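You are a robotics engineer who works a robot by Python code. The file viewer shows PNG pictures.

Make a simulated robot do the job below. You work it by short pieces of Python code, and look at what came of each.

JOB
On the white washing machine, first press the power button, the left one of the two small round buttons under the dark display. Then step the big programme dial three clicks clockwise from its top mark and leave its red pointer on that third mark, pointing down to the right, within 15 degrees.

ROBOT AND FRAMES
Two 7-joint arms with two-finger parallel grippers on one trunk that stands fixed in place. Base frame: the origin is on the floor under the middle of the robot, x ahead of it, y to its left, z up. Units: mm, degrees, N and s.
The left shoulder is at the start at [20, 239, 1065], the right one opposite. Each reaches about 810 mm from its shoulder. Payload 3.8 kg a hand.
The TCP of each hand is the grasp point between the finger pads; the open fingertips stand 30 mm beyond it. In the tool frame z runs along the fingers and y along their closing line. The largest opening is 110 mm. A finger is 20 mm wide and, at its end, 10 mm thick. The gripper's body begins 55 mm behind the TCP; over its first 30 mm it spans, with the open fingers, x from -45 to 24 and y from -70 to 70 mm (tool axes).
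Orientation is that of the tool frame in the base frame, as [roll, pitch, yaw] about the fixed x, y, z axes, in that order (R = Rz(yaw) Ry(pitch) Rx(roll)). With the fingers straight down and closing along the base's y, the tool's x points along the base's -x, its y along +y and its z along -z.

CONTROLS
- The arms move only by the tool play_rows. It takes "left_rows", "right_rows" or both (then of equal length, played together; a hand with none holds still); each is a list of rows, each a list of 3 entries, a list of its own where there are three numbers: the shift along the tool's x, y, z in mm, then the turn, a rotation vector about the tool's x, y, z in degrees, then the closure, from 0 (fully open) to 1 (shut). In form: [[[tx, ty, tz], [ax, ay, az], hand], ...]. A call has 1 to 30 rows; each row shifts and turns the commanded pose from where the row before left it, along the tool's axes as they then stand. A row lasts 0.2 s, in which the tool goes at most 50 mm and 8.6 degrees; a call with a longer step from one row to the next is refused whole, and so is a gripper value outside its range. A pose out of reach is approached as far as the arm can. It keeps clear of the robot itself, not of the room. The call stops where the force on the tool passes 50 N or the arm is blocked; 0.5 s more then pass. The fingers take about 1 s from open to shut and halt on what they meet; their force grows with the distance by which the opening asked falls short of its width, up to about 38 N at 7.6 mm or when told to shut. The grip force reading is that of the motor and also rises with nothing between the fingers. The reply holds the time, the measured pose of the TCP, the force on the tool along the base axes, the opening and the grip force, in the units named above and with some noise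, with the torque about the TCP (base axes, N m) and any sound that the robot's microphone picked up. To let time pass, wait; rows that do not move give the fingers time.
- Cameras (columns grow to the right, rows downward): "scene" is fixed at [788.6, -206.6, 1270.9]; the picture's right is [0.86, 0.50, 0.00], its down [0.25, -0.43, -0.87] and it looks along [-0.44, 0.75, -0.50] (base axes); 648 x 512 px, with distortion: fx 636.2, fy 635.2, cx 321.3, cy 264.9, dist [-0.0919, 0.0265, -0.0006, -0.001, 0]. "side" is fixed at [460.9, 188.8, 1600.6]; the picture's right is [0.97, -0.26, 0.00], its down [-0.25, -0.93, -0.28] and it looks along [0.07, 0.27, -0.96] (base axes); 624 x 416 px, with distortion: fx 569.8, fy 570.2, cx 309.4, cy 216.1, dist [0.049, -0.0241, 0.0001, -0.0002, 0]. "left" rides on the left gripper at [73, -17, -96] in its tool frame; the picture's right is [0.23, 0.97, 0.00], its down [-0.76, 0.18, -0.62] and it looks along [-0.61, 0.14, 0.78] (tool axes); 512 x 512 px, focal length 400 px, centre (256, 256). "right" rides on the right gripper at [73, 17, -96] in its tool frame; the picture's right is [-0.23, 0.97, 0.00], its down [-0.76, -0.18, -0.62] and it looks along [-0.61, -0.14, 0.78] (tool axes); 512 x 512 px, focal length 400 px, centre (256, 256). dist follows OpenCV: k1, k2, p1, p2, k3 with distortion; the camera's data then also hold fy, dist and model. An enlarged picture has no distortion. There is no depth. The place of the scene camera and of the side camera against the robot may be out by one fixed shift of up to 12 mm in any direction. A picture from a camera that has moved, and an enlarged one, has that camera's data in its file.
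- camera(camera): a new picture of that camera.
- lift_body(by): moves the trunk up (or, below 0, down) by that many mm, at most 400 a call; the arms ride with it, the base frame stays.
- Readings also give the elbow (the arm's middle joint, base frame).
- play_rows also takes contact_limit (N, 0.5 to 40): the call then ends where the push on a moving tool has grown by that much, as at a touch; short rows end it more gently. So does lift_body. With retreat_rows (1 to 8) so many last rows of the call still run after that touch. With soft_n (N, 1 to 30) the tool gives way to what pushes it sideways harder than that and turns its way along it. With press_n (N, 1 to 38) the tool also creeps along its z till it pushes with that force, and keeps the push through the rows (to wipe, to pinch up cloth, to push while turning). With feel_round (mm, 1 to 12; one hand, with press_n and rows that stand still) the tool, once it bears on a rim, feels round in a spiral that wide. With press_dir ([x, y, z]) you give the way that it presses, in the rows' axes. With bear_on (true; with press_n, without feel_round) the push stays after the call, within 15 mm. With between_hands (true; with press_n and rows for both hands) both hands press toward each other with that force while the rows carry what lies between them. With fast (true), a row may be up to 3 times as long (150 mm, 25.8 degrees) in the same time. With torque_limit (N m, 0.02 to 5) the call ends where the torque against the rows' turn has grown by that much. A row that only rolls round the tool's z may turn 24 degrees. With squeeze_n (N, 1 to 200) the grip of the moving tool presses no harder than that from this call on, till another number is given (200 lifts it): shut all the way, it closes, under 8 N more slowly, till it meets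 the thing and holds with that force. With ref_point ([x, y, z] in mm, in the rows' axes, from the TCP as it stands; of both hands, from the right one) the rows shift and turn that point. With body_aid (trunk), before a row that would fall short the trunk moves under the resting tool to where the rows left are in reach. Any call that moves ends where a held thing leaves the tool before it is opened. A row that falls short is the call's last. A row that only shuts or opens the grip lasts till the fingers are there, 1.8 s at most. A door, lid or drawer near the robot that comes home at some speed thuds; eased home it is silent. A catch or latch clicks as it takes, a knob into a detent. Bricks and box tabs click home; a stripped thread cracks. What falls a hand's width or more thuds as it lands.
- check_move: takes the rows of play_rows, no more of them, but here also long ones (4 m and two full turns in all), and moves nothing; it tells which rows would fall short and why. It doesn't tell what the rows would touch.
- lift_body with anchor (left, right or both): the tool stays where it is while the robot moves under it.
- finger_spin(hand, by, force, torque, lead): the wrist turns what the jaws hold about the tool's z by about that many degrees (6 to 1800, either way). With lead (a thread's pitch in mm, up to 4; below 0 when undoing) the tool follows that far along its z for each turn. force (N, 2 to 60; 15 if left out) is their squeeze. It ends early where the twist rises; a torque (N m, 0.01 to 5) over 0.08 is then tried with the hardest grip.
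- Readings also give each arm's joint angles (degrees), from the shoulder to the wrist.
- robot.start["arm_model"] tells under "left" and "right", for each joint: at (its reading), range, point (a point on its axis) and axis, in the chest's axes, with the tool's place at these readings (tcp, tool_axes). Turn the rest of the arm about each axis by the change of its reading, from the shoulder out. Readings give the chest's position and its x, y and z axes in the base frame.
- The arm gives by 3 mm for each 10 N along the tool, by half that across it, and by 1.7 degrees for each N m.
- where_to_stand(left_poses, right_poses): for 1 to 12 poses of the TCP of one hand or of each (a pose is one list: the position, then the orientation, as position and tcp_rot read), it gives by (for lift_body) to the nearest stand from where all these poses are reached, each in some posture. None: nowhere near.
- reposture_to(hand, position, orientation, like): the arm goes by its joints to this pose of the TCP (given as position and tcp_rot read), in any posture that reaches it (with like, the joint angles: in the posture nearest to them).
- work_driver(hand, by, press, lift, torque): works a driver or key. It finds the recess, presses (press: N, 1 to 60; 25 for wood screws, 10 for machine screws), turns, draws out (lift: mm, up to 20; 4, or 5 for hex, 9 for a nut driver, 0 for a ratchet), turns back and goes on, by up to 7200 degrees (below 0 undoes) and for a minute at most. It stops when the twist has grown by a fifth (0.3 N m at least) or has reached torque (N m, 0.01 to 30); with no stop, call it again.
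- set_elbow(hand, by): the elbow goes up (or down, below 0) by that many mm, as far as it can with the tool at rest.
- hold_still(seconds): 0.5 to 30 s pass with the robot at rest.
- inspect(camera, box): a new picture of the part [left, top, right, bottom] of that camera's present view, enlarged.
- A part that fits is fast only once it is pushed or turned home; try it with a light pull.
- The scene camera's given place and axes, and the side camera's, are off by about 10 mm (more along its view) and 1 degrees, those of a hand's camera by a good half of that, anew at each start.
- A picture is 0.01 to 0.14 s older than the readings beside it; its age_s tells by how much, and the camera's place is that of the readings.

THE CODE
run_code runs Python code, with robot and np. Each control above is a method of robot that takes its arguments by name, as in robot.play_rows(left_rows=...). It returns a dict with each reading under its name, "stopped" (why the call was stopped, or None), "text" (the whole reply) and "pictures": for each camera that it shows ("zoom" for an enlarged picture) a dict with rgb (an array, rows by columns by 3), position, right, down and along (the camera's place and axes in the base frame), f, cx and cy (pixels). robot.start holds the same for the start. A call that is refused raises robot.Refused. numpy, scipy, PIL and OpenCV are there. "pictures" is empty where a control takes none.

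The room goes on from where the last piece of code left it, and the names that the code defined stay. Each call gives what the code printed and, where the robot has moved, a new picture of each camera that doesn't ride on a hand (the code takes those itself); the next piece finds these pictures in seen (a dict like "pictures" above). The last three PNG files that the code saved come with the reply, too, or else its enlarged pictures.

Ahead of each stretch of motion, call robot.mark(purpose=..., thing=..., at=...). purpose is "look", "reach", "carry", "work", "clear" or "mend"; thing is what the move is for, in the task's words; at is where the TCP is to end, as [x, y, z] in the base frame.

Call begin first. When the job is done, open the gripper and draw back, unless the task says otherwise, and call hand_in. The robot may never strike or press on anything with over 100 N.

Request:
begin()

```text
The code runs in /workdir/runs/start0.
time: 0.0
left_position: [338.4, 382.4, 1006.6]
left_tcp_rot: [-180.0, 0.0, -179.9]
left_ft_force: [0.3, -0.3, -0.6]
left_moment: [0.0, -0.01, -0.04]
left_finger_gap: 110.0
left_grasp_force: 0.1
left_joint angles: [-10.7, 115.9, 20.5, 117.2, 116.4, -85.7, 33.4]
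left_elbow: [74.7, 524.2, 1207.0]
right_position: [417.8, 55.7, 975.1]
right_tcp_rot: [-179.9, 0.0, -180.0]
right_ft_force: [-0.1, 0.3, -0.1]
right_moment: [-0.03, -0.02, -0.01]
right_finger_gap: 109.7
right_grasp_force: 0.1
right_joint angles: [92.1, 2.1, -74.4, 82.6, -89.9, 105.8, -99.3]
right_elbow: [342.8, -219.9, 1083.5]
trunk travel left (down, up): [-162.0, 408.0]
chest position: [-0.3, 1.0, 1064.5]
chest axes: [[1.0, 0.0002, 0.0], [-0.0002, 1.0, 0.0], [0.0, 0.0, 1.0]]
at 0 s; pictures: scene, side
```

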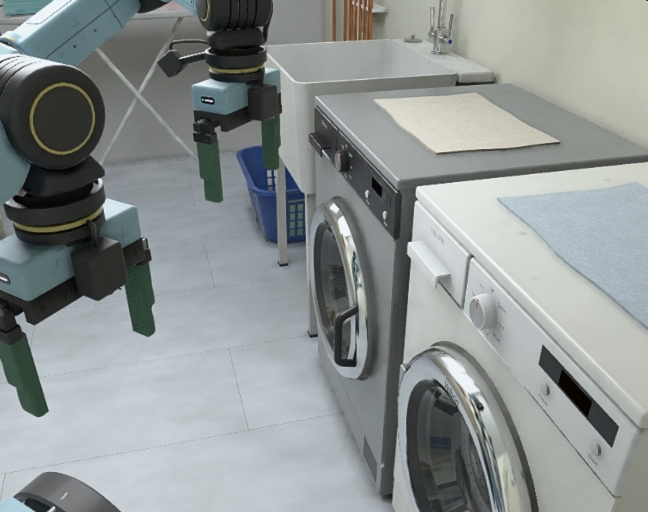

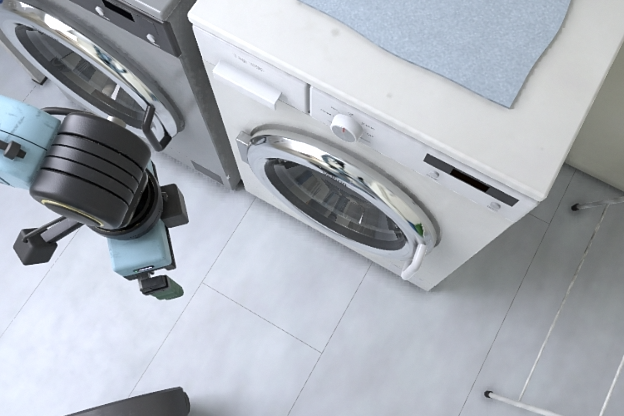

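```python
from PIL import Image
import cv2
print(robot.start.keys())
print(robot.start['arm_model'])
for k,p in robot.start['pictures'].items():
    print(k,{a:b for a,b in p.items() if a!='rgb'})
z1=robot.inspect(camera='scene',box=[440,260,640,500]);z2=robot.inspect(camera='side',box=[300,80,540,240])
for i,z in enumerate([z1,z2]):
    p=z['pictures']['zoom'];print({a:b for a,b in p.items() if a!='rgb'},p['rgb'].shape)
    Image.fromarray(p['rgb']).save(f'z{i}.png')
```

```text
dict_keys(['stopped', 'text', 'time', 'left_position', 'left_tcp_rot', 'left_ft_force', 'left_moment', 'left_finger_gap', 'left_grasp_force', 'left_joint angles', 'left_elbow', 'right_position', 'right_tcp_rot', 'right_ft_force', 'right_moment', 'right_finger_gap', 'right_grasp_force', 'right_joint angles', 'right_elbow', 'trunk travel left (down, up)', 'chest position', 'chest axes', 'pictures', 'arm_model'])
{'left': {'at': [-10.73, 115.85, 20.53, 117.23, 116.36, -85.66, 33.39], 'range': [[-66.0, 170.0], [-23.0, 147.0], [-147.0, 147.0], [2.0, 144.0], [-164.0, 164.0], [-115.0, 115.0], [-172.0, 172.0]], 'point': [[20.0, 169.8, 0.0], [20.0, 238.8, 0.0], [27.9, 325.9, 41.4], [75.1, 524.4, 142.1], [169.9, 493.9, 148.1], [338.5, 383.0, 132.8], [338.5, 383.0, 77.8]], 'axis': [[0.0, -1.0, 0.0], [0.9825, 0.0, -0.1863], [-0.0812, -0.8999, -0.4284], [0.1875, 0.4084, -0.8933], [-0.8333, 0.5477, 0.0754], [-0.5493, -0.8357, -0.0003], [-0.0003, -0.0002, 1.0]], 'slides': [False, False, False, False, False, False, False], 'tcp': [338.6, 383.1, -57.2], 'tool_axes': [[-1.0, -0.0013, -0.0003], [-0.0013, 1.0, 0.0002], [0.0003, 0.0002, -1.0]]}, 'right': {'at': [92.11, 2.12, -74.39, 82.56, -89.91, 105.82, -99.27], 'range': [[-66.0, 170.0], [-23.0, 147.0], [-147.0, 147.0], [2.0, 144.0], [-164.0, 164.0], [-115.0, 115.0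], [-172.0, 172.0]], 'point': [[20.0, -169.8, 0.0], [20.0, -238.8, 0.0], [116.6, -242.4, 3.6], [342.7, -222.3, 19.9], [386.7, -136.6, 45.9], [418.0, 55.5, 101.1], [418.0, 55.5, 46.1]], 'axis': [[0.0, -1.0, 0.0], [0.0369, 0.0, -0.9993], [0.9986, -0.037, 0.0369], [-0.0455, -0.2689, 0.9621], [0.1548, 0.9496, 0.2727], [-0.987, 0.1609, 0.0], [0.0001, 0.0001, -1.0]], 'slides': [False, False, False, False, False, False, False], 'tcp': [418.0, 55.6, -88.9], 'tool_axes': [[-1.0, -0.0001, -0.0001], [-0.0001, 1.0, 0.0001], [0.0001, 0.0001, -1.0]]}}
scene {'position': array([ 788.6, -206.6, 1270.9]), 'right': array([0.8636, 0.5042, 0.    ]), 'down': array([ 0.2525, -0.4325, -0.8655]), 'along': array([-0.4364,  0.7475, -0.5008]), 'f': 636.2, 'cx': 321.3, 'cy': 264.9, 'fy': 635.2, 'dist': array([-0.0919,  0.0265, -0.0006, -0.001 ,  0.    ]), 'model': 'radial', 'age_s': 0.122}
right {'position': array([ 344.8,   73. , 1071.1]), 'right': array([ 2.262e-01,  9.741e-01, -2.000e-04]), 'down': array([ 0.7625, -0.1768,  0.6223]), 'along': array([ 0.6062, -0.1409, -0.7827]), 'f': 399.7, 'cx': 256.0, 'cy': 256.0, 'age_s': 0.131}
left {'position': array([ 266.2,  366.1, 1104.6]), 'right': array([-2.295e-01,  9.733e-01,  8.000e-04]), 'down': array([0.7609, 0.1789, 0.6237]), 'along': array([ 0.6069,  0.1437, -0.7817]), 'f': 399.7, 'cx': 256.0, 'cy': 256.0, 'age_s': 0.117}
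side {'position': array([ 460.9,  188.8, 1600.6]), 'right': array([ 0.9659, -0.2588,  0.    ]), 'down': array([-0.2482, -0.9263, -0.2836]), 'along': array([ 0.0734,  0.274 , -0.9589]), 'f': 569.8, 'cx': 309.4, 'cy': 216.1, 'fy': 570.2, 'dist': array([ 0.049 , -0.0241,  0.0001, -0.0002,  0.    ]), 'model': 'radial', 'age_s': 0.116}
{'position': array([ 788.6, -206.6, 1270.9]), 'right': array([0.8636, 0.5042, 0.    ]), 'down': array([ 0.2525, -0.4325, -0.8655]), 'along': array([-0.4364,  0.7475, -0.5008]), 'f': 1310.8, 'cx': -68.8, 'cy': 10.0, 'age_s': 0.122} (513, 648, 3)
{'position': array([ 460.9,  188.8, 1600.6]), 'right': array([ 0.9659, -0.2588,  0.    ]), 'down': array([-0.2482, -0.9263, -0.2836]), 'along': array([ 0.0734,  0.274 , -0.9589]), 'f': 1478.3, 'cx': 27.0, 'cy': 351.8, 'age_s': 0.116} (414, 624, 3)
at 0 s; pictures: z0.png, z1.png
```

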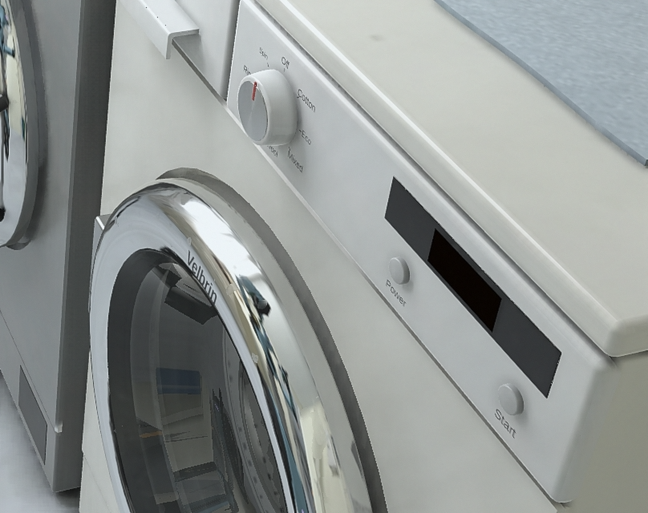

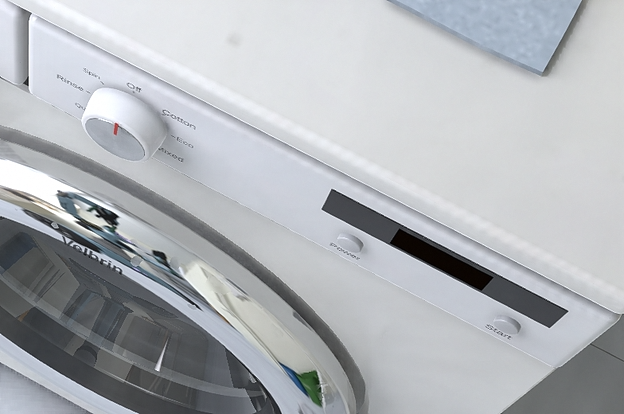

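```python
Z={}
def zoom(name,cam,box):
    p=robot.inspect(camera=cam,box=box)['pictures']['zoom'];Z[name]=p
    Image.fromarray(p['rgb']).save(name+'.png');return p
Z['a0']=z1['pictures']['zoom'];Z['b0']=z2['pictures']['zoom']
zoom('a1','scene',[450,275,530,345]);zoom('b1','side',[310,95,400,155]);
print(Z['a1']['rgb'].shape,Z['b1']['rgb'].shape)
```

```text
(513, 648, 3) (414, 624, 3)
at 0 s; pictures: a1.png, b1.png
```

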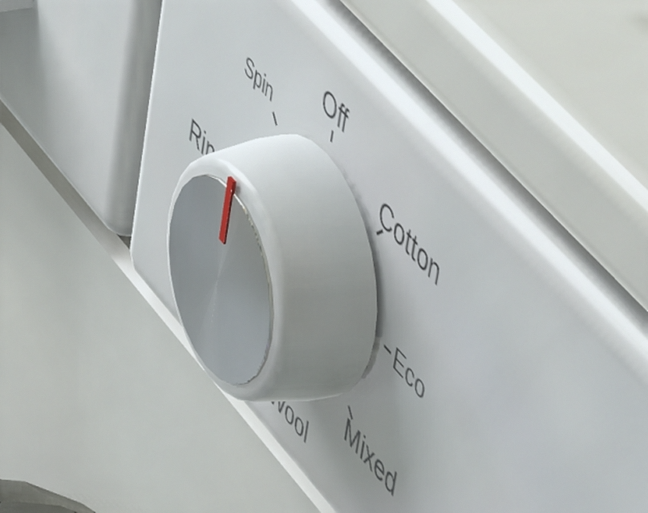

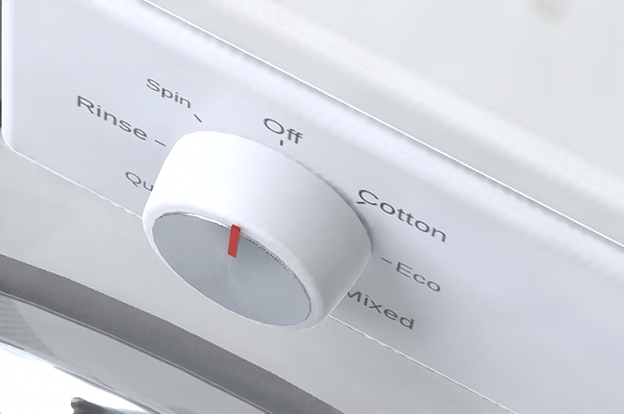

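```python
zoom('a2','scene',[510,335,640,475]);zoom('b2','side',[410,140,530,220]);
print(Z['a2']['rgb'].shape,Z['b2']['rgb'].shape)
```

```text
(513, 648, 3) (414, 624, 3)
at 0 s; pictures: a2.png, b2.png
```

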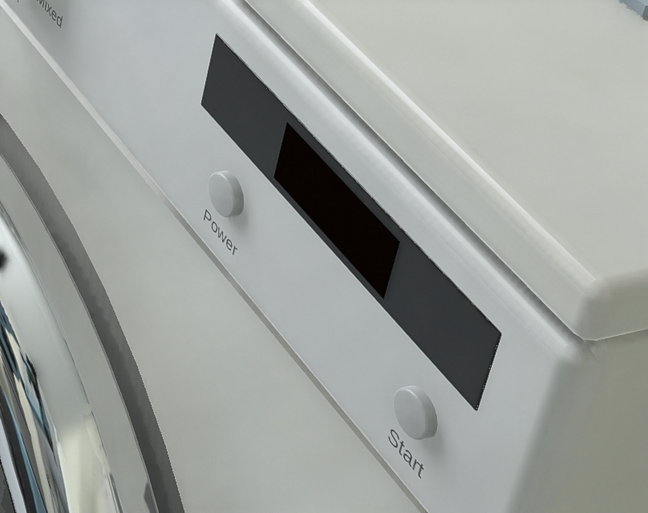

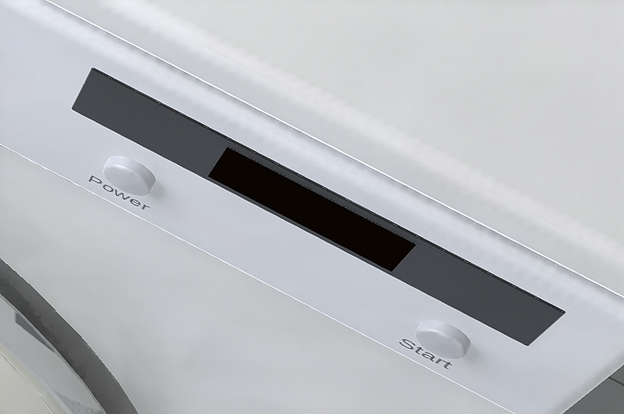

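```python
for c in ['left','right']:
    p=robot.camera(camera=c)['pictures'][c];Z[c+'0']=p;Image.fromarray(p['rgb']).save(c+'0.png')
```

```text
at 0 s; pictures: left0.png, right0.png
```

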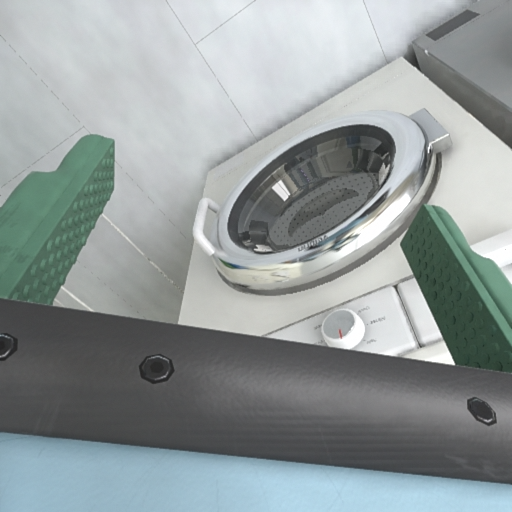

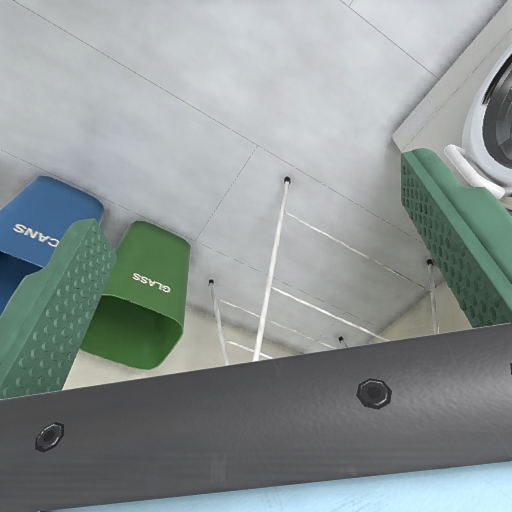

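```python
def ray(p,uv):
    if isinstance(p,str):p=Z[p]
    d=np.array(p['along'])+np.array(p['right'])*(uv[0]-p['cx'])/p['f']+np.array(p['down'])*(uv[1]-p['cy'])/p.get('fy',p['f'])
    return np.array(p['position'],float),d/np.linalg.norm(d)
def tri(*obs):
    A=np.zeros((3,3));b=np.zeros(3);rs=[ray(*o) for o in obs]
    for o,d in rs:
        M=np.eye(3)-np.outer(d,d);A+=M;b+=M@o
    x=np.linalg.solve(A,b)
    return x,[round(float(np.linalg.norm(np.cross(x-o,d))),1) for o,d in rs]
def proj(p,x):
    if isinstance(p,str):p=Z[p]
    v=np.array(x)-p['position'];z=v@p['along']
    return np.array([p['cx']+p['f']*(v@p['right'])/z,p['cy']+p['f']*(v@p['down'])/z])
np.set_printoptions(precision=2,suppress=True)
F={'dTL':(('a2',(217,34)),('b2',(93,68))),
'dBL':(('a2',(201.5,104)),('b2',(71.5,109))),
'dTR':(('a2',(501,334)),('b2',(566,312))),
'dBR':(('a2',(477,410)),('b2',(529,346))),
'iTL':(('a2',(288,123)),('b2',(228,147))),
'iBL':(('a2',(274.5,177)),('b2',(208,177))),
'iTR':(('a2',(399.5,242)),('b2',(416,244))),
'iBR':(('a2',(383.5,298)),('b2',(392,271))),
'power':(('a2',(222,195)),('b2',(126,180))),
'start':(('a2',(410,414)),('b2',(440,344))),
'redtop':(('a1',(231,178)),('b1',(236,226))),
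'redbot':(('a1',(223,243)),('b1',(232,257))),
'off':(('a1',(332,136)),('b1',(282,143))),
'cotton':(('a1',(380,232)),('b1',(362,203))),
'eco':(('a1',(387,349)),('b1',(386,260))),
'spin':(('a1',(275,118)),('b1',(198,119))),
'dialface':(('a1',(220,280)),('b1',(231,269))),
}
P={}
for k,o in F.items():
    P[k],e=tri(*o);print(k,P[k],e)
zoom('l1','left',[300,290,410,370]);
```

```text
dTL [715.28 464.33 802.86] [3.8, 3.8]
dBL [715.08 464.22 771.98] [3.5, 3.5]
dTR [820.5  358.62 804.59] [3.6, 3.6]
dBR [820.48 358.24 774.18] [3.3, 3.3]
iTL [746.4  432.05 799.45] [3.7, 3.7]
iBL [746.15 431.74 776.35] [3.4, 3.4]
iTR [788.29 389.78 800.32] [3.7, 3.7]
iBR [788.25 389.56 777.28] [3.6, 3.6]
power [730.25 444.57 751.69] [3.5, 3.5]
start [804.19 370.06 753.02] [3.4, 3.4]
redtop [608.13 542.28 789.67] [4.1, 4.1]
redbot [608.22 541.8  774.85] [3.8, 3.8]
off [622.55 556.41 796.07] [4.1, 4.1]
cotton [637.56 541.32 787.74] [4.0, 4.0]
eco [643.61 535.44 766.47] [3.9, 3.9]
spin [607.69 571.19 787.25] [4.0, 4.0]
dialface [608.64 542.72 765.86] [3.9, 3.9]
at 0 s; pictures: l1.png
```

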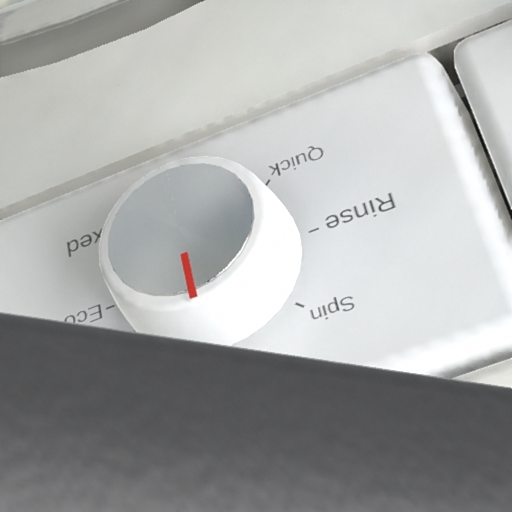

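```python
L={'redtop':(193,297),'redbot':(184,253),'spin':(300,306),'eco':(111,307),'dialface':(181,230)}
for k,uv in L.items():
    print(k,proj('l1',P[k]),uv,tri(*F[k],('l1',uv)),tri(F[k][0],('l1',uv)),tri(F[k][1],('l1',uv)))
from scipy.spatial.transform import Rotation as Rot
def rpy(R):return Rot.from_matrix(R).as_euler('xyz',degrees=True)
def Rof(e):return Rot.from_euler('xyz',e,degrees=True).as_matrix()
n=np.array([1,1,0])/2**.5; u=np.array([1,-1,0])/2**.5; up=np.array([0,0,1.])
def Rtool(z,roll):
    z=np.array(z,float);z/=np.linalg.norm(z);x=up-z*(up@z);x/=np.linalg.norm(x);y=np.cross(z,x)
    return np.c_[x,y,z]@Rot.from_euler('z',roll,degrees=True).as_matrix()
for r0 in [-135,-90,-67,-45,0,45]:
    poses=[list(P['dialface']-15*n)+list(rpy(Rtool(n,r0+a))) for a in (0,45,90,135)]
    print(r0,robot.where_to_stand(left_poses=poses)['text'])
for r0 in [-90,-45,0,45]:
    print(r0,robot.where_to_stand(left_poses=[list(P['power']-25*n)+list(rpy(Rtool(n,r0)))])['text'])
```

```text
redtop [155.42 281.63] (193, 297) (array([608.04, 546.93, 789.3 ]), [6.1, 4.4, 6.1]) (array([605.53, 548.48, 789.25]), [5.6, 5.6]) (array([611.67, 549.65, 788.65]), [4.2, 4.2])
redbot [145.06 237.77] (184, 253) (array([608.15, 546.81, 774.26]), [5.9, 4.4, 6.5]) (array([605.89, 548.76, 774.1 ]), [5.6, 5.6]) (array([611.4 , 549.28, 773.93]), [4.6, 4.6])
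spin [259.52 289.99] (300, 306) (array([607.47, 576.2 , 786.94]), [6.0, 4.6, 6.6]) (array([605.06, 578.12, 786.79]), [5.7, 5.7]) (array([610.69, 578.76, 786.87]), [4.7, 4.7])
eco [ 75.26 294.61] (111, 307) (array([643.67, 540.49, 765.45]), [5.8, 4.5, 6.1]) (array([641.26, 542.31, 765.28]), [5.4, 5.4]) (array([647.53, 543.18, 764.32]), [4.3, 4.3])
dialface [142.79 213.79] (181, 230) (array([608.64, 547.63, 765.45]), [6.2, 4.4, 6.6]) (array([606.35, 549.49, 765.3 ]), [5.9, 5.9]) (array([611.95, 550.17, 765.2 ]), [4.6, 4.6])
solution.py:74: UserWarning: Gimbal lock detected. Setting third angle to zero since it is not possible to uniquely determine all angles.
-135 by: -100.0
-90 by: -100.0
-67 by: -100.0
-45 by: -100.0
0 by: -100.0
45 by: -100.0
-90 by: None
-45 by: None
0 by: None
45 by: None
at 0 s; pictures: scene, side
```

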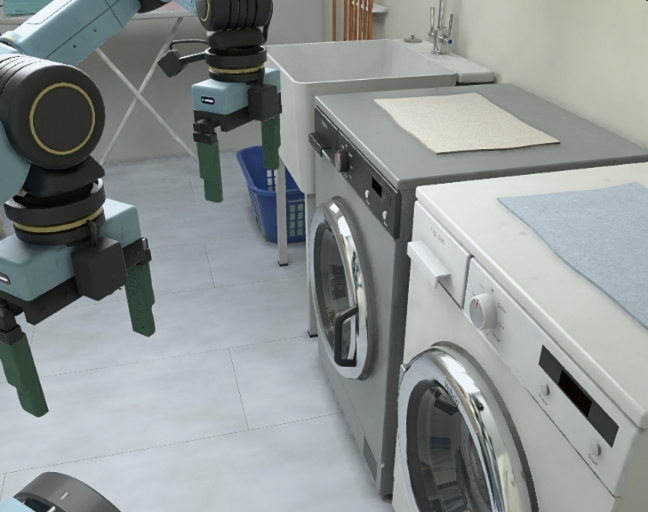

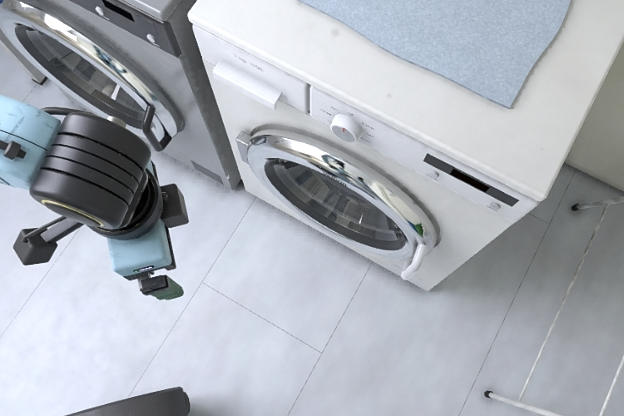

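```python
import warnings;warnings.filterwarnings('ignore')
from scipy.optimize import least_squares
AM=robot.start['arm_model']['left']
def fk(q,chest):
    R=np.eye(3);t=np.zeros(3);pts=[]
    for i in range(7):
        a=np.array(AM['axis'][i]);a=a/np.linalg.norm(a);p=np.array(AM['point'][i])
        pts.append(R@p+t+chest)
        Ri=Rot.from_rotvec(a*np.radians(q[i]-AM['at'][i])).as_matrix()
        t=t+R@(p-Ri@p);R=R@Ri
    return R@np.array(AM['tcp'])+t+chest,R@np.array(AM['tool_axes']).T,pts
lo=np.array(AM['range'])[:,0];hi=np.array(AM['range'])[:,1]
def ik(p,R,q0,chest):
    def f(q):
        a,b,_=fk(q,chest)
        return np.r_[a-p,300*Rot.from_matrix(b@R.T).as_rotvec(),0.02*(q-q0)]
    s=least_squares(f,np.clip(q0,lo+1.1,hi-1.1),bounds=(lo+1,hi-1));return s.x,np.linalg.norm(s.fun[:6])
chest=np.array([-0.3,1,1064.5-150])
q=np.array(AM['at']);p0,R0,_=fk(q,chest);print(p0,R0)
def interp(p0,R0,p1,R1,s):
    rv=Rot.from_matrix(R0.T@R1).as_rotvec();return p0+(p1-p0)*s,R0@Rot.from_rotvec(rv*s).as_matrix()
for r0 in [135,180,-135,-90]:
    q=np.array(AM['at']);R1=Rtool(n,r0);p1=P['power']-100*n
    print('roll',r0,np.degrees(Rot.from_matrix(R0.T@R1).magnitude()))
    for s in np.linspace(.1,1,10):
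        q,e=ik(*interp(p0,R0,p1,R1,s),q,chest)
        if round(s*10)%3==1:print('  ',round(s,1),q,round(e,1))
    q,e=ik(P['power']-25*n,R1,q,chest);print('  press',q,round(e,1),fk(q,chest)[2][3])
    for a in [0,45,90,135]:
        q,e=ik(P['dialface']-12*n,Rtool(n,r0+a),q,chest);print('  dial',a,q,round(e,1),fk(q,chest)[2][3])
zoom('a3','scene',[390,320,560,510]);zoom('b3','side',[230,110,450,290]);zoom('l2','left',[180,90,460,370]);
```

```text
[338.3 384.1 857.3] [[-1. -0.  0.]
 [-0.  1.  0.]
 [-0.  0. -1.]]
roll 135 119.94296869780757
   0.1 [-12.12 115.28  20.29 118.56 108.73 -76.38  42.49] 0.0
   0.4 [-27.38 118.21  23.86 121.99  69.06 -54.81  88.75] 0.0
   0.7 [-58.26 130.45  37.59 111.81  25.53 -67.49 143.54] 0.0
   1.0 [-65.   146.    34.    93.33  23.15 -78.25 171.  ] 83.6
  press [-65.   146.    30.02  82.86  23.66 -66.06 171.  ] 98.5 [ 280.22  407.83 1007.73]
  dial 0 [-65.   128.55  30.89  91.79   8.67 -72.08 171.  ] 39.1 [223.24 482.47 981.42]
  dial 45 [-65.   146.    10.21  86.08  16.99 -71.2  150.32] 3.5 [ 276.87  415.73 1002.3 ]
  dial 90 [-65.   146.    10.2   86.08  16.98 -71.21 105.33] 3.5 [ 276.87  415.73 1002.3 ]
  dial 135 [-65.   146.    10.19  86.08  16.98 -71.21  60.34] 3.5 [ 276.87  415.73 1002.3 ]
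roll 180 98.37552458371992
   0.1 [-13.88 117.99  21.09 118.51 108.32 -77.18  40.23] 0.0
   0.4 [-29.84 127.42  24.08 119.89  73.05 -60.    76.12] 0.0
   0.7 [-54.17 140.46  30.75 108.59  37.67 -69.45 115.21] 0.0
   1.0 [-65.   146.    30.85  94.88  20.18 -78.68 133.32] 79.3
  press [-65.   146.    27.07  84.31  20.16 -66.47 133.24] 95.5 [ 279.85  408.93 1006.76]
  dial 0 [-65.   146.    10.21  86.08  16.99 -71.2  150.32] 3.5 [ 276.87  415.72 1002.3 ]
  dial 45 [-65.   146.    10.2   86.08  16.98 -71.21 105.33] 3.5 [ 276.87  415.73 1002.3 ]
  dial 90 [-65.   146.    10.19  86.08  16.98 -71.21  60.34] 3.5 [ 276.87  415.73 1002.3 ]
  dial 135 [-65.   146.    10.19  86.08  16.98 -71.21  15.34] 3.4 [ 276.87  415.73 1002.3 ]
roll -135 89.97976717995336
   0.1 [-15.85 120.58  21.96 117.82 108.74 -78.33  37.2 ] 0.0
   0.4 [-32.34 135.5   24.18 116.53  78.98 -64.56  60.48] 0.0
   0.7 [-55.   146.    30.58 104.59  46.83 -73.62  82.18] 0.0
   1.0 [-65.   146.    30.84  94.89  20.18 -78.68  88.33] 79.3
  press [-65.   146.    27.07  84.32  20.16 -66.47  88.25] 95.5 [ 279.85  408.93 1006.76]
  dial 0 [-65.   146.    10.2   86.08  16.98 -71.21 105.33] 3.5 [ 276.87  415.73 1002.3 ]
  dial 45 [-65.   146.    10.19  86.08  16.98 -71.21  60.34] 3.5 [ 276.87  415.73 1002.3 ]
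  dial 90 [-65.   146.    10.19  86.08  16.98 -71.21  15.34] 3.4 [ 276.87  415.73 1002.3 ]
  dial 135 [-65.   146.    10.2   86.07  16.98 -71.21 -29.67] 3.4 [ 276.87  415.73 1002.3 ]
roll -90 98.43167047538819
   0.1 [-17.97 123.01  22.87 116.56 109.88 -79.84  33.56] 0.0
   0.4 [-35.41 142.23  24.66 111.97  85.64 -69.73  42.71] 0.0
   0.7 [-60.8  146.    38.36  99.78  50.03 -83.54  44.97] 0.0
   1.0 [-65.   146.    30.84  94.89  20.18 -78.68  43.33] 79.3
  press [-65.   146.    27.06  84.31  20.16 -66.47  43.25] 95.5 [ 279.85  408.94 1006.75]
  dial 0 [-65.   146.    10.19  86.08  16.98 -71.21  60.34] 3.5 [ 276.87  415.73 1002.3 ]
  dial 45 [-65.   146.    10.19  86.08  16.98 -71.21  15.34] 3.4 [ 276.87  415.73 1002.3 ]
  dial 90 [-65.   146.    10.2   86.07  16.98 -71.21 -29.67] 3.4 [ 276.87  415.73 1002.3 ]
  dial 135 [-65.   146.    10.21  86.07  16.99 -71.21 -74.68] 3.4 [ 276.87  415.73 1002.3 ]
at 0 s; pictures: a3.png, b3.png, l2.png
```

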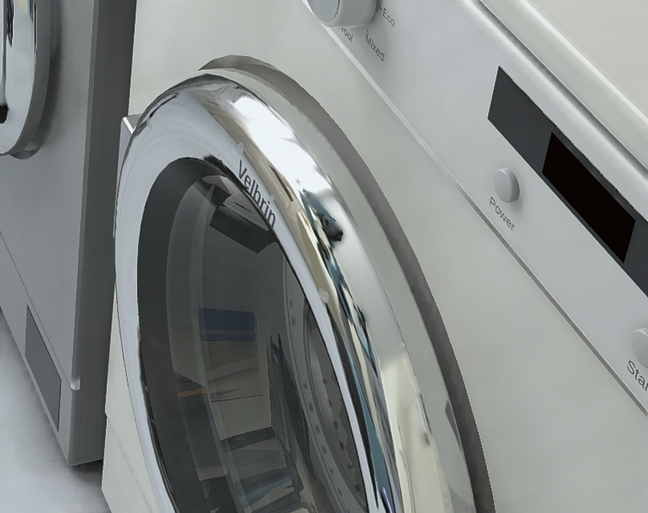

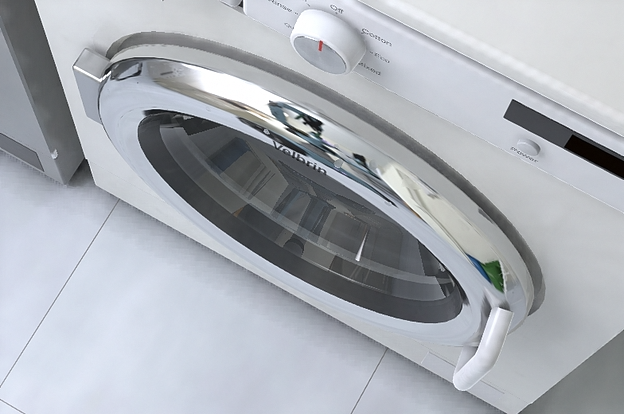

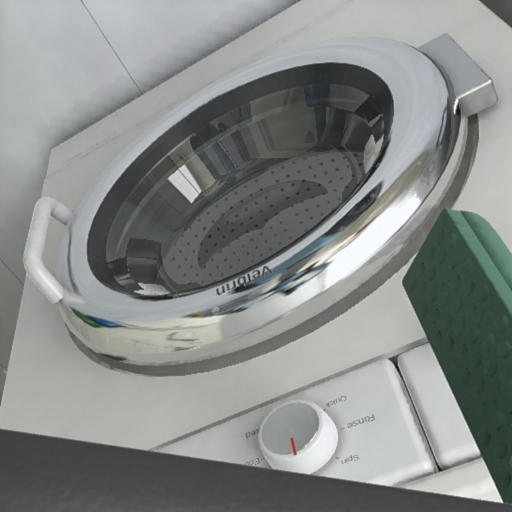

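```python
def rows_to(p0,R0,poses,grip):
    rows=[]
    for i,(p,R) in enumerate(poses):
        g=grip[i] if hasattr(grip,'__len__') else grip
        rows.append([[float(v) for v in R0.T@(p-p0)],[float(v) for v in Rot.from_matrix(R0.T@R).as_rotvec(degrees=True)],float(g)]);p0,R0=p,R
    return rows
pS=np.array(robot.start['left_position']);RS=Rof(robot.start['left_tcp_rot'])
R1=Rtool(n,-135);p1=P['power']-100*n
print(robot.check_move(left_rows=rows_to(pS,RS,[interp(pS,RS,p1,R1,s) for s in np.linspace(0,1,16)[1:]],1))['text'])
for tilt in [0,10,20]:
  for yaw in [45,35]:
    z=np.array([np.cos(np.radians(yaw))*np.cos(np.radians(tilt)),np.sin(np.radians(yaw))*np.cos(np.radians(tilt)),-np.sin(np.radians(tilt))])
    print(tilt,yaw,robot.where_to_stand(left_poses=[list(P['power']+8*n-30*z)+list(rpy(Rtool(z,-135)))])['text'])
rng=np.random.default_rng(0)
chest=np.array([-0.3,1,1064.5-155])
sols=[]
for i in range(60):
    q,e=ik(P['power']-22*n,R1,rng.uniform(lo,hi),chest)
    if e<.5:sols.append(q)
for q in sorted(sols,key=lambda q:q[2]):print(q,fk(q,chest)[2][3])
print(tri(('a3',(257,195)),('b3',(300,158)),('l2',(244,280))))
```

```text
left hand would fall short: row 11, 12, 13, 14, 15 (row 11: joint 1, 2 at its end (1 is at the shoulder); short by 28.0 mm and 6.0 degrees; another posture of the arm reaches the last pose; with body_aid the robot looks for a place from which the rows are in reach)
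0 45 by: None
0 35 by: -100.0
10 45 by: None
10 35 by: -100.0
20 45 by: -100.0
20 35 by: -100.0
[  94.45   20.04 -146.     51.09 -155.17   65.2   -94.8 ] [329.2  334.67 909.07]
[  94.45   20.01 -146.     51.07   24.86  -65.18   85.18] [329.24 334.55 909.1 ]
[  94.46   20.02 -146.     51.08   24.85  -65.19   85.18] [329.23 334.57 909.11]
[  94.46   20.02 -146.     51.08   24.85  -65.18   85.18] [329.24 334.56 909.11]
[  93.14   21.69 -140.97   51.08   21.31  -66.07   82.91] [326.94 341.58 903.41]
[  91.31   23.56 -134.78   51.09 -163.     66.96  -99.85] [324.   349.38 895.72]
[  91.31   23.56 -134.78   51.09 -163.     66.96  -99.86] [324.   349.36 895.7 ]
[  82.09   28.73 -109.06   51.11    0.04  -68.54   68.84] [311.69 370.23 859.24]
[ 69.68  29.49 -78.92  51.12 -18.84 -66.62  56.31] [298.22 373.25 812.48]
[ 68.16  29.18 -75.17  51.12 -21.18 -66.11  54.79] [296.7  372.05 806.65]
[ 61.38  26.56 -57.62  51.12 -32.32 -62.93  47.82] [290.21 361.64 779.97]
[ 61.03  26.37 -56.65  51.14 -32.93 -62.72  47.43] [289.87 360.87 778.55]
[ 60.21  25.85 -54.31  51.12 -34.47 -62.18  46.53] [289.13 358.77 775.14]
[ 54.72  20.88 -36.53  51.13 -46.37 -57.21  39.77] [284.42 338.28 751.3 ]
[ 51.9   16.32 -24.01  51.15 -55.25 -52.79  35.35] [282.48 318.86 737.76]
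[ 50.92  13.81 -17.87  51.15 -59.8  -50.34  33.37] [282.1  307.98 732.59]
[ 50.43  -0.29  13.71  51.1  -85.98 -35.74  26.85] [286.47 245.17 726.2 ]
[  50.96   -2.19   18.07   51.07   89.8    33.61 -153.22] [287.86 236.66 728.18]
[ 51.    -2.33  18.38  51.12 -90.44 -33.44  26.7 ] [287.95 236.   728.33]
[ 52.56  -6.02  27.29  51.14 -99.68 -29.13  27.4 ] [291.3  219.43 734.53]
[  56.42  -11.48   42.54   51.11 -119.07  -22.35   32.92] [298.23 195.22 750.67]
[  57.03  -12.09   44.54   51.1  -122.11  -21.56   34.21] [299.22 192.51 753.22]
[  57.86  -12.87   47.2    51.09 -126.35  -20.55   36.15] [300.54 189.07 756.69]
[  58.46  -13.4    49.07   51.1  -129.44  -19.87   37.63] [301.47 186.75 759.21]
[  61.06  -15.3    56.69   51.08   36.26   17.53 -134.5 ] [305.34 178.51 770.04]
[  64.34  -17.03   65.46   51.06 -163.    -15.79   57.52] [309.91 171.01 783.64]
[  65.49  -17.5    68.47   51.08    9.79   15.48 -117.7 ] [311.42 169.   788.35]
[ 70.01 -18.72  79.67  51.05 163.   -15.8   80.1 ] [317.16 163.78 806.89]
[ 70.02 -18.73  79.68  51.05 163.   -15.8   80.09] [317.17 163.77 806.92]
[ 70.02 -18.72  79.69  51.04 163.   -15.81  80.09] [317.18 163.8  806.93]
[ 73.27 -19.07  87.57  51.1  -34.04  17.24 -89.13] [321.04 162.28 820.19]
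[ 76.88 -18.96  96.24  51.06 130.43 -19.7   99.47] [325.15 162.77 834.96]
[ 78.44 -18.74 100.04  51.05 124.57 -21.   102.27] [326.88 163.7  841.39]
[ 80.39 -18.33 104.83  51.04 117.83 -22.75 105.12] [328.99 165.46 849.46]
[ 85.52 -16.42 117.93  51.06 102.34 -28.08 109.68] [334.22 173.63 870.95]
[ 91.58 -12.03 135.59  51.08  85.54 -35.97 110.74] [339.73 192.72 897.18]
[  94.47   -8.53  146.     51.09 -103.26   40.79  -70.44] [341.87 208.2  910.11]
[ 94.46  -8.54 146.    51.07  76.77 -40.78 109.53] [341.86 208.15 910.06]
[ 94.45  -8.54 146.    51.04  76.8  -40.78 109.5 ] [341.86 208.18 910.01]
[ 94.46  -8.54 146.    51.07  76.77 -40.77 109.53] [341.86 208.14 910.08]
(array([594.93, 527.41, 622.66]), [5.0, 4.5, 5.4])
at 0 s; pictures: scene, side
```

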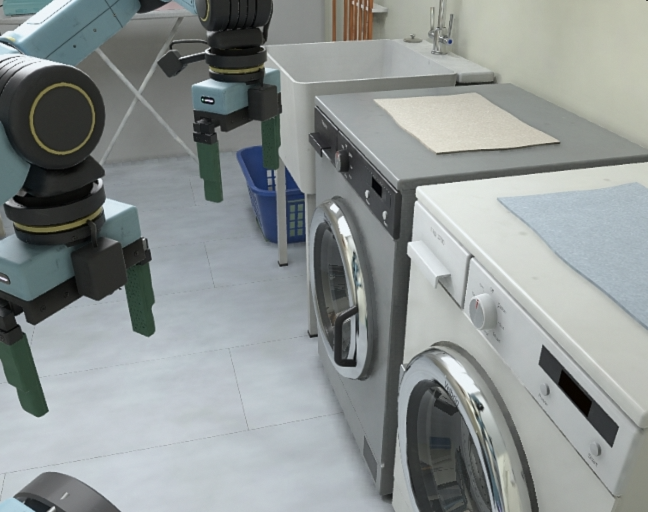

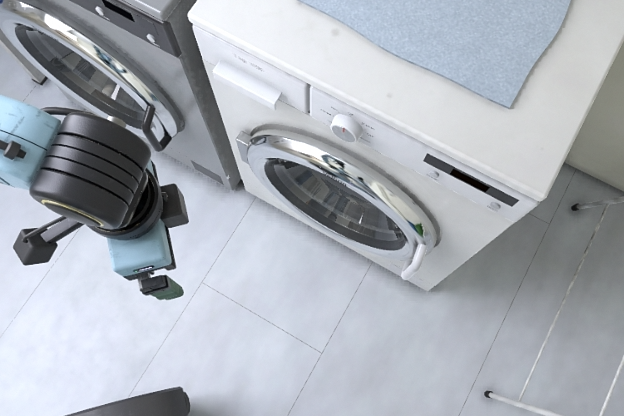

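```python
chest=np.array([-0.3,1,1064.5-150])
qS=np.array(AM['at'])
for r0 in [-135,-90]:
  R1=Rtool(n,r0)
  for back in [140]:
    for seed in [[70,35,-79,80,-18,-70,56],[50,35,-55,80,-35,-70,45],[35,25,-30,80,-50,-60,35]]:
        p1=P['power']-back*n
        q1,e=ik(p1,R1,np.array(seed,float),chest);print(r0,back,q1,round(e,2),'elbow',fk(q1,chest)[2][3])
        pa=fk(qS,chest)[0]
        for s in np.linspace(0,1,9):
            p,R,pts=fk(qS+(q1-qS)*s,chest);d=(p1-pa)/np.linalg.norm(p1-pa)
            print('   ',p.round(),'z',R[:,2],'tipn',round((p+30*R[:,2])@n),'dev',round(np.linalg.norm(np.cross(p-pa,d))),'wr',pts[5].round())
```

```text
-135 140 [ 65.1   35.8  -80.46  82.65 -19.07 -91.45  52.79] 0.0 elbow [274.4  404.73 801.7 ]
    [338. 384. 857.] z [ 0.  0. -1.] tipn 511 dev 0 wr [ 338.  384. 1047.]
    [355. 472. 825.] z [ 0.11  0.1  -0.99] tipn 589 dev 93 wr [ 334.  453. 1013.]
    [364. 536. 776.] z [ 0.15  0.21 -0.97] tipn 645 dev 171 wr [336. 497. 960.]
    [380. 571. 720.] z [ 0.15  0.32 -0.93] tipn 683 dev 228 wr [351. 510. 898.]
    [410. 576. 671.] z [ 0.16  0.45 -0.88] tipn 710 dev 256 wr [378. 491. 838.]
    [456. 555. 642.] z [ 0.22  0.59 -0.78] tipn 732 dev 251 wr [414. 443. 790.]
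    [517. 509. 644.] z [ 0.35  0.71 -0.61] tipn 748 dev 207 wr [450. 374. 761.]
    [580. 439. 682.] z [ 0.53  0.77 -0.35] tipn 749 dev 123 wr [479. 294. 749.]
    [631. 346. 752.] z [ 0.71  0.71 -0.  ] tipn 721 dev 0 wr [497. 211. 752.]
-135 140 [ 49.51  30.35 -54.58  82.65 -34.96 -84.51  39.22] 0.0 elbow [251.63 381.95 739.  ]
    [338. 384. 857.] z [ 0.  0. -1.] tipn 511 dev 0 wr [ 338.  384. 1047.]
    [365. 470. 830.] z [ 0.16  0.11 -0.98] tipn 596 dev 91 wr [ 335.  450. 1017.]
    [383. 539. 790.] z [ 0.24  0.24 -0.94] tipn 662 dev 169 wr [338. 494. 968.]
    [403. 582. 741.] z [ 0.28  0.37 -0.89] tipn 710 dev 226 wr [350. 511. 909.]
    [432. 594. 695.] z [ 0.3   0.5  -0.81] tipn 743 dev 256 wr [375. 499. 850.]
    [475. 576. 665.] z [ 0.35  0.62 -0.7 ] tipn 764 dev 253 wr [408. 458. 799.]
    [530. 528. 662.] z [ 0.45  0.71 -0.54] tipn 772 dev 210 wr [445. 392. 764.]
    [587. 451. 690.] z [ 0.58  0.75 -0.31] tipn 762 dev 125 wr [477. 307. 749.]
    [631. 346. 752.] z [0.71 0.71 0.  ] tipn 721 dev 0 wr [497. 211. 752.]
-135 140 [ 37.77  18.59 -30.18  82.66 -50.86 -72.82  26.47] 0.0 elbow [229.95 328.48 684.88]
    [338. 384. 857.] z [ 0.  0. -1.] tipn 511 dev 0 wr [ 338.  384. 1047.]
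    [377. 468. 835.] z [ 0.22  0.1  -0.97] tipn 604 dev 89 wr [ 335.  449. 1020.]
    [405. 538. 801.] z [ 0.36  0.23 -0.9 ] tipn 680 dev 166 wr [336. 494. 973.]
    [429. 586. 758.] z [ 0.43  0.37 -0.82] tipn 735 dev 223 wr [348. 514. 914.]
    [459. 602. 715.] z [ 0.46  0.51 -0.73] tipn 770 dev 254 wr [370. 506. 853.]
    [497. 585. 683.] z [ 0.5   0.62 -0.61] tipn 789 dev 251 wr [403. 468. 799.]
    [545. 535. 674.] z [ 0.55  0.7  -0.46] tipn 790 dev 208 wr [440. 403. 761.]
    [594. 454. 696.] z [ 0.63  0.73 -0.26] tipn 770 dev 124 wr [474. 315. 745.]
    [631. 346. 752.] z [0.71 0.71 0.  ] tipn 721 dev 0 wr [497. 211. 752.]
-90 140 [ 73.06  36.18 -93.    82.66 -11.37 -93.28  14.51] 0.0 elbow [284.86 406.27 832.18]
    [338. 384. 857.] z [ 0.  0. -1.] tipn 511 dev 0 wr [ 338.  384. 1047.]
    [350. 472. 822.] z [ 0.09  0.09 -0.99] tipn 585 dev 94 wr [ 333.  455. 1011.]
    [357. 533. 768.] z [ 0.11  0.18 -0.98] tipn 635 dev 172 wr [336. 499. 954.]
    [371. 563. 708.] z [ 0.1   0.29 -0.95] tipn 668 dev 228 wr [352. 508. 889.]
    [401. 562. 656.] z [ 0.11  0.41 -0.91] tipn 692 dev 255 wr [381. 484. 828.]
    [449. 538. 628.] z [ 0.17  0.56 -0.81] tipn 713 dev 249 wr [417. 432. 783.]
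    [512. 493. 633.] z [ 0.31  0.69 -0.65] tipn 732 dev 205 wr [452. 361. 756.]
    [577. 430. 676.] z [ 0.52  0.77 -0.38] tipn 740 dev 121 wr [479. 284. 747.]
    [631. 346. 752.] z [0.71 0.71 0.  ] tipn 721 dev 0 wr [497. 211. 752.]
-90 140 [ 56.05  33.55 -65.84  82.67 -27.98 -88.11   0.12] 0.01 elbow [261.69 395.51 766.2 ]
    [338. 384. 857.] z [ 0.  0. -1.] tipn 511 dev 0 wr [ 338.  384. 1047.]
    [360. 471. 828.] z [ 0.13  0.11 -0.99] tipn 593 dev 92 wr [ 335.  451. 1016.]
    [375. 538. 784.] z [ 0.2   0.23 -0.95] tipn 655 dev 170 wr [337. 495. 965.]
    [392. 578. 732.] z [ 0.22  0.36 -0.91] tipn 698 dev 227 wr [351. 511. 905.]
    [422. 588. 686.] z [ 0.24  0.48 -0.84] tipn 729 dev 257 wr [376. 496. 846.]
    [466. 568. 656.] z [ 0.29  0.61 -0.74] tipn 751 dev 252 wr [411. 453. 796.]
    [524. 521. 655.] z [ 0.4   0.71 -0.57] tipn 763 dev 209 wr [447. 386. 764.]
    [584. 447. 687.] z [ 0.56  0.76 -0.33] tipn 757 dev 124 wr [478. 302. 750.]
    [631. 346. 752.] z [0.71 0.71 0.  ] tipn 721 dev 0 wr [497. 211. 752.]
-90 140 [ 41.9   24.1  -39.85  82.67 -44.4  -78.17 -13.5 ] 0.01 elbow [238.27 354.15 704.86]
    [338. 384. 857.] z [ 0.  0. -1.] tipn 511 dev 0 wr [ 338.  384. 1047.]
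    [372. 469. 833.] z [ 0.19  0.11 -0.98] tipn 601 dev 90 wr [ 335.  449. 1019.]
    [396. 539. 796.] z [ 0.31  0.24 -0.92] tipn 673 dev 167 wr [337. 494. 971.]
    [418. 584. 751.] z [ 0.36  0.38 -0.85] tipn 725 dev 225 wr [349. 513. 913.]
    [448. 599. 707.] z [ 0.4   0.51 -0.77] tipn 759 dev 255 wr [373. 503. 852.]
    [488. 582. 676.] z [ 0.44  0.62 -0.65] tipn 779 dev 252 wr [405. 464. 800.]
    [539. 533. 669.] z [ 0.51  0.7  -0.5 ] tipn 783 dev 209 wr [442. 399. 763.]
    [591. 453. 694.] z [ 0.61  0.74 -0.28] tipn 767 dev 125 wr [475. 312. 747.]
    [631. 346. 752.] z [0.71 0.71 0.  ] tipn 721 dev 0 wr [497. 211. 752.]
at 0 s; pictures: none, as the robot has not moved
```

```python
def bez(pts,s):
    pts=[np.array(p,float) for p in pts]
    while len(pts)>1:pts=[a+(b-a)*s for a,b in zip(pts[:-1],pts[1:])]
    return pts[0]
chest=np.array([-0.3,1,1064.5])
R1=Rtool(n,-135)
def wpath(dz,c,N=20,back=140):
    p1=P['power']-back*n+[0,0,dz]
    w0=pS-190*RS[:,2];w1=p1-190*R1[:,2]
    out=[]
    for s in np.linspace(0,1,N+1)[1:]:
        R=interp(pS,RS,p1,R1,s)[1];out.append((bez([w0,c,w1],s)+190*R[:,2],R))
    return out
for dz in [140,70,0]:
    for c in [[340,330,900],[300,330,900],[250,330,950],[200,330,950],[250,250,950]]:
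        path=wpath(dz,c);q=qS.copy();em=0;q1m=0
        for p,R in path:
            q,e=ik(p,R,q,chest);em=max(em,e);q1m=min(q1m,q[0])
        print(dz,c,q.round(),round(em),round(q1m),robot.check_move(left_rows=rows_to(pS,RS,path,1))['text'][:130])
```

```text
140 [340, 330, 900] [-65. 146.  32. 101.  20. -85.  89.] 82 -65 left hand would fall short: row 15, 16, 17, 18, 19, 20 (row 15: joint 1, 2 at its end (1 is at the shoulder); short by 8.0 mm and 
140 [300, 330, 900] [-65. 146.  32. 101.  20. -85.  89.] 82 -65 left hand would fall short: row 16, 17, 18, 19, 20 (row 16: joint 1, 2 at its end (1 is at the shoulder); short by 22.0 mm and 5.0
140 [250, 330, 950] [-65. 146.  32. 101.  20. -85.  89.] 82 -65 left hand would fall short: row 17, 18, 19, 20 (row 17: joint 1, 2 at its end (1 is at the shoulder); short by 23.0 mm and 4.0 deg
140 [200, 330, 950] [-65. 146.  32. 101.  20. -85.  89.] 82 -65 left hand would fall short: row 17, 18, 19, 20 (row 17: joint 1, 2 at its end (1 is at the shoulder); short by 17.0 mm and 3.0 deg
140 [250, 250, 950] [-65. 146.  32. 101.  20. -85.  89.] 82 -65 left hand would fall short: row 16, 17, 18, 19, 20 (row 16: joint 1, 2 at its end (1 is at the shoulder); short by 16.0 mm and 3.0
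70 [340, 330, 900] [-65. 146.  26. 103.  19. -80.  96.] 124 -65 left hand would fall short: row 14, 15, 16, 17, 18, 19, 20 (row 14: joint 1, 2 at its end (1 is at the shoulder); short by 15.0 mm
70 [300, 330, 900] [-65. 146.  26. 103.  19. -80.  96.] 124 -65 left hand would fall short: row 14, 15, 16, 17, 18, 19, 20 (row 14: joint 1, 2 at its end (1 is at the shoulder); short by 9.0 mm 
70 [250, 330, 950] [-65. 146.  26. 103.  19. -80.  96.] 124 -65 left hand would fall short: row 15, 16, 17, 18, 19, 20 (row 15: joint 1, 2 at its end (1 is at the shoulder); short by 10.0 mm and
70 [200, 330, 950] [-65. 146.  26. 103.  19. -80.  96.] 124 -65 left hand would fall short: row 15, 16, 17, 18, 19, 20 (row 15: joint 1, 2 at its end (1 is at the shoulder); short by 5.0 mm and 
70 [250, 250, 950] [-65. 146.  26. 103.  19. -80.  96.] 124 -65 left hand would fall short: row 15, 16, 17, 18, 19, 20 (row 15: joint 1, 2 at its end (1 is at the shoulder); short by 20.0 mm and
0 [340, 330, 900] [-65. 146.  21. 105.  18. -76. 101.] 171 -65 left hand would fall short: row 13, 14, 15, 16, 17, 18, 19, 20 (row 13: joint 1, 2 at its end (1 is at the shoulder); short by 18.
0 [300, 330, 900] [-65. 146.  21. 105.  18. -76. 101.] 171 -65 left hand would fall short: row 13, 14, 15, 16, 17, 18, 19, 20 (row 13: joint 1, 2 at its end (1 is at the shoulder); short by 13.
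0 [250, 330, 950] [-65. 146.  21. 105.  18. -76. 101.] 171 -65 left hand would fall short: row 14, 15, 16, 17, 18, 19, 20 (row 14: joint 1, 2 at its end (1 is at the shoulder); short by 13.0 mm
0 [200, 330, 950] [-65. 146.  21. 105.  18. -76. 101.] 171 -65 left hand would fall short: row 14, 15, 16, 17, 18, 19, 20 (row 14: joint 1, 2 at its end (1 is at the shoulder); short by 9.0 mm 
0 [250, 250, 950] [-65. 146.  21. 105.  18. -76. 101.] 171 -65 left hand would fall short: row 13, 14, 15, 16, 17, 18, 19, 20 (row 13: joint 1, 2 at its end (1 is at the shoulder); short by 6.0
at 0 s; pictures: scene, side
```

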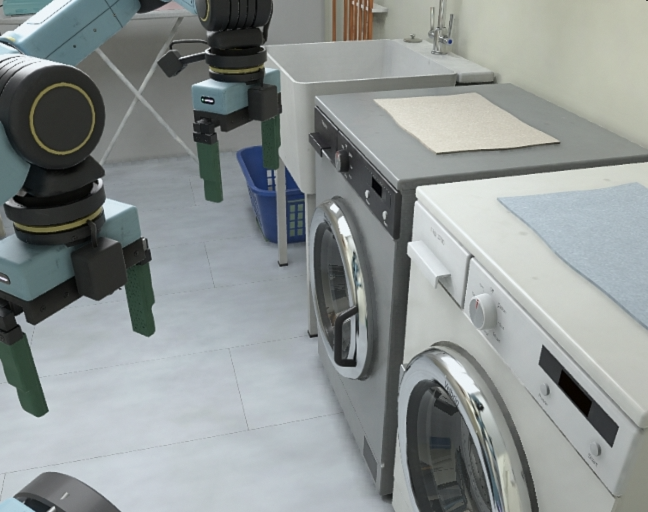

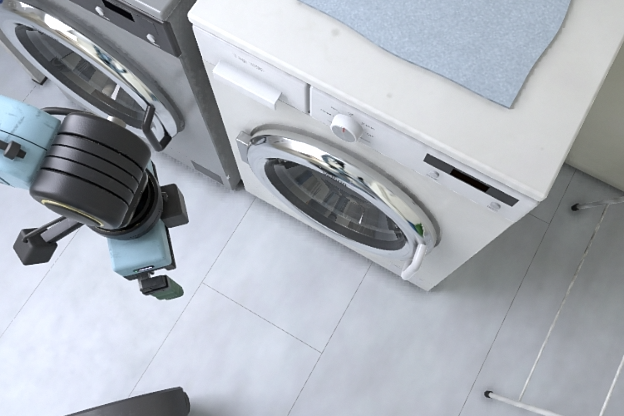

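```python
from scipy.optimize import minimize
DZ=140
pPre=P['power']-120*n+[0,0,DZ]
body=np.array([[0,65,30],[0,-65,30],[-45,70,-55],[-45,-70,-55],[24,70,-55],[24,-70,-55],[100,-17,-96],[-70,0,-90]])
def ev(q1,pr=False):
    T=[fk(qS+(q1-qS)*s,chest) for s in np.linspace(0,1,9)]
    ps=np.array([t[0] for t in T]);L=np.linalg.norm(np.diff(ps,axis=0),axis=1).sum()
    A=sum(np.degrees(Rot.from_matrix(a[1].T@b[1]).magnitude()) for a,b in zip(T[:-1],T[1:]))
    d=ps[-1]-ps[0];d/=np.linalg.norm(d);dev=np.linalg.norm(np.cross(ps-ps[0],d),axis=1).max()
    sink=min(ps[0,2],ps[-1,2])-ps[:,2].min()
    nm=max(((t[0]+body@t[1].T)@n).max() for t in T)
    L2=np.linalg.norm(pPre-ps[-1]);A2=np.degrees(Rot.from_matrix(T[-1][1].T@R1).magnitude())
    if pr:
        print(q1,'L',round(L),round(L2),'A',round(A),round(A2),'dev',round(dev),'sink',round(sink),'nmax',round(nm))
        for t in T:print('    ',t[0].round(),t[1][:,2],'wr',t[2][5].round(),'el',t[2][3].round())
    return L+L2+2*(A+A2)+5*max(0,dev-140)+5*max(0,sink-20)+5*max(0,nm-740)
for q2max in [65,50]:
    b=list(zip(lo+10,hi-10));b[1]=(0,q2max);b[0]=(20,150)
    r=minimize(ev,[60,q2max,-80,95,10,-80,50],bounds=b,method='L-BFGS-B',options={'maxiter':60,'eps':1e-3})
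    ev(r.x,True);globals()['qm%d'%q2max]=r.x
    pm,Rm,_=fk(r.x,chest);q=r.x.copy()
    for s in np.linspace(.1,1,10):q,e=ik(*interp(pm,Rm,pPre,R1,s),q,chest)
    print(' ->',q,e,fk(q,chest)[2][3])
```

```text
[  20.     65.     11.91  130.71   65.95 -104.59   24.98] L 95 284 A 35 65 dev 34 sink 5 nmax 624
     [ 338.  384. 1007.] [ 0.  0. -1.] wr [ 338.  384. 1197.] el [  75.  525. 1207.]
     [ 337.  401. 1003.] [ 0.07  0.01 -1.  ] wr [ 324.  399. 1193.] el [  61.  540. 1177.]
     [337. 414. 998.] [ 0.13  0.02 -0.99] wr [ 312.  409. 1186.] el [  52.  552. 1145.]
     [340. 423. 992.] [ 0.2   0.03 -0.98] wr [ 302.  416. 1178.] el [  47.  559. 1112.]
     [346. 428. 988.] [ 0.27  0.04 -0.96] wr [ 293.  420. 1170.] el [  47.  562. 1077.]
     [353. 429. 984.] [ 0.35  0.05 -0.94] wr [ 287.  420. 1162.] el [  52.  561. 1043.]
     [362. 426. 983.] [ 0.42  0.05 -0.91] wr [ 282.  416. 1155.] el [  61.  556. 1010.]
     [372. 421. 984.] [ 0.49  0.06 -0.87] wr [ 279.  410. 1149.] el [ 74. 547. 980.]
     [383. 412. 988.] [ 0.56  0.06 -0.82] wr [ 276.  400. 1145.] el [ 92. 535. 952.]
 -> [ 49.01  29.09 -52.3   77.45 -36.54 -79.84  40.36] 0.003133858952543239 [252.78 376.14 885.94]
[  20.     50.     15.2   129.75   48.74 -105.      9.61] L 131 253 A 45 58 dev 41 sink 6 nmax 657
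     [ 338.  384. 1007.] [ 0.  0. -1.] wr [ 338.  384. 1197.] el [  75.  525. 1207.]
     [ 341.  406. 1000.] [ 0.09  0.01 -1.  ] wr [ 323.  404. 1190.] el [  60.  544. 1168.]
     [346. 423. 993.] [ 0.19  0.02 -0.98] wr [ 311.  418. 1179.] el [  51.  556. 1125.]
     [354. 434. 985.] [ 0.28  0.03 -0.96] wr [ 301.  428. 1167.] el [  47.  562. 1081.]
     [364. 440. 978.] [ 0.37  0.04 -0.93] wr [ 293.  432. 1154.] el [  50.  561. 1036.]
     [376. 442. 973.] [ 0.46  0.05 -0.89] wr [ 289.  432. 1141.] el [ 59. 553. 993.]
     [389. 439. 971.] [ 0.54  0.06 -0.84] wr [ 286.  427. 1130.] el [ 73. 539. 952.]
     [403. 432. 972.] [ 0.62  0.07 -0.78] wr [ 286.  418. 1121.] el [ 92. 518. 916.]
     [416. 422. 977.] [ 0.68  0.09 -0.73] wr [ 286.  405. 1115.] el [115. 492. 885.]
 -> [ 43.25  24.16 -40.23  77.45 -44.27 -74.85  34.37] 0.003130770507984558 [243.03 354.35 860.05]
at 0 s; pictures: none, as the robot has not moved
```

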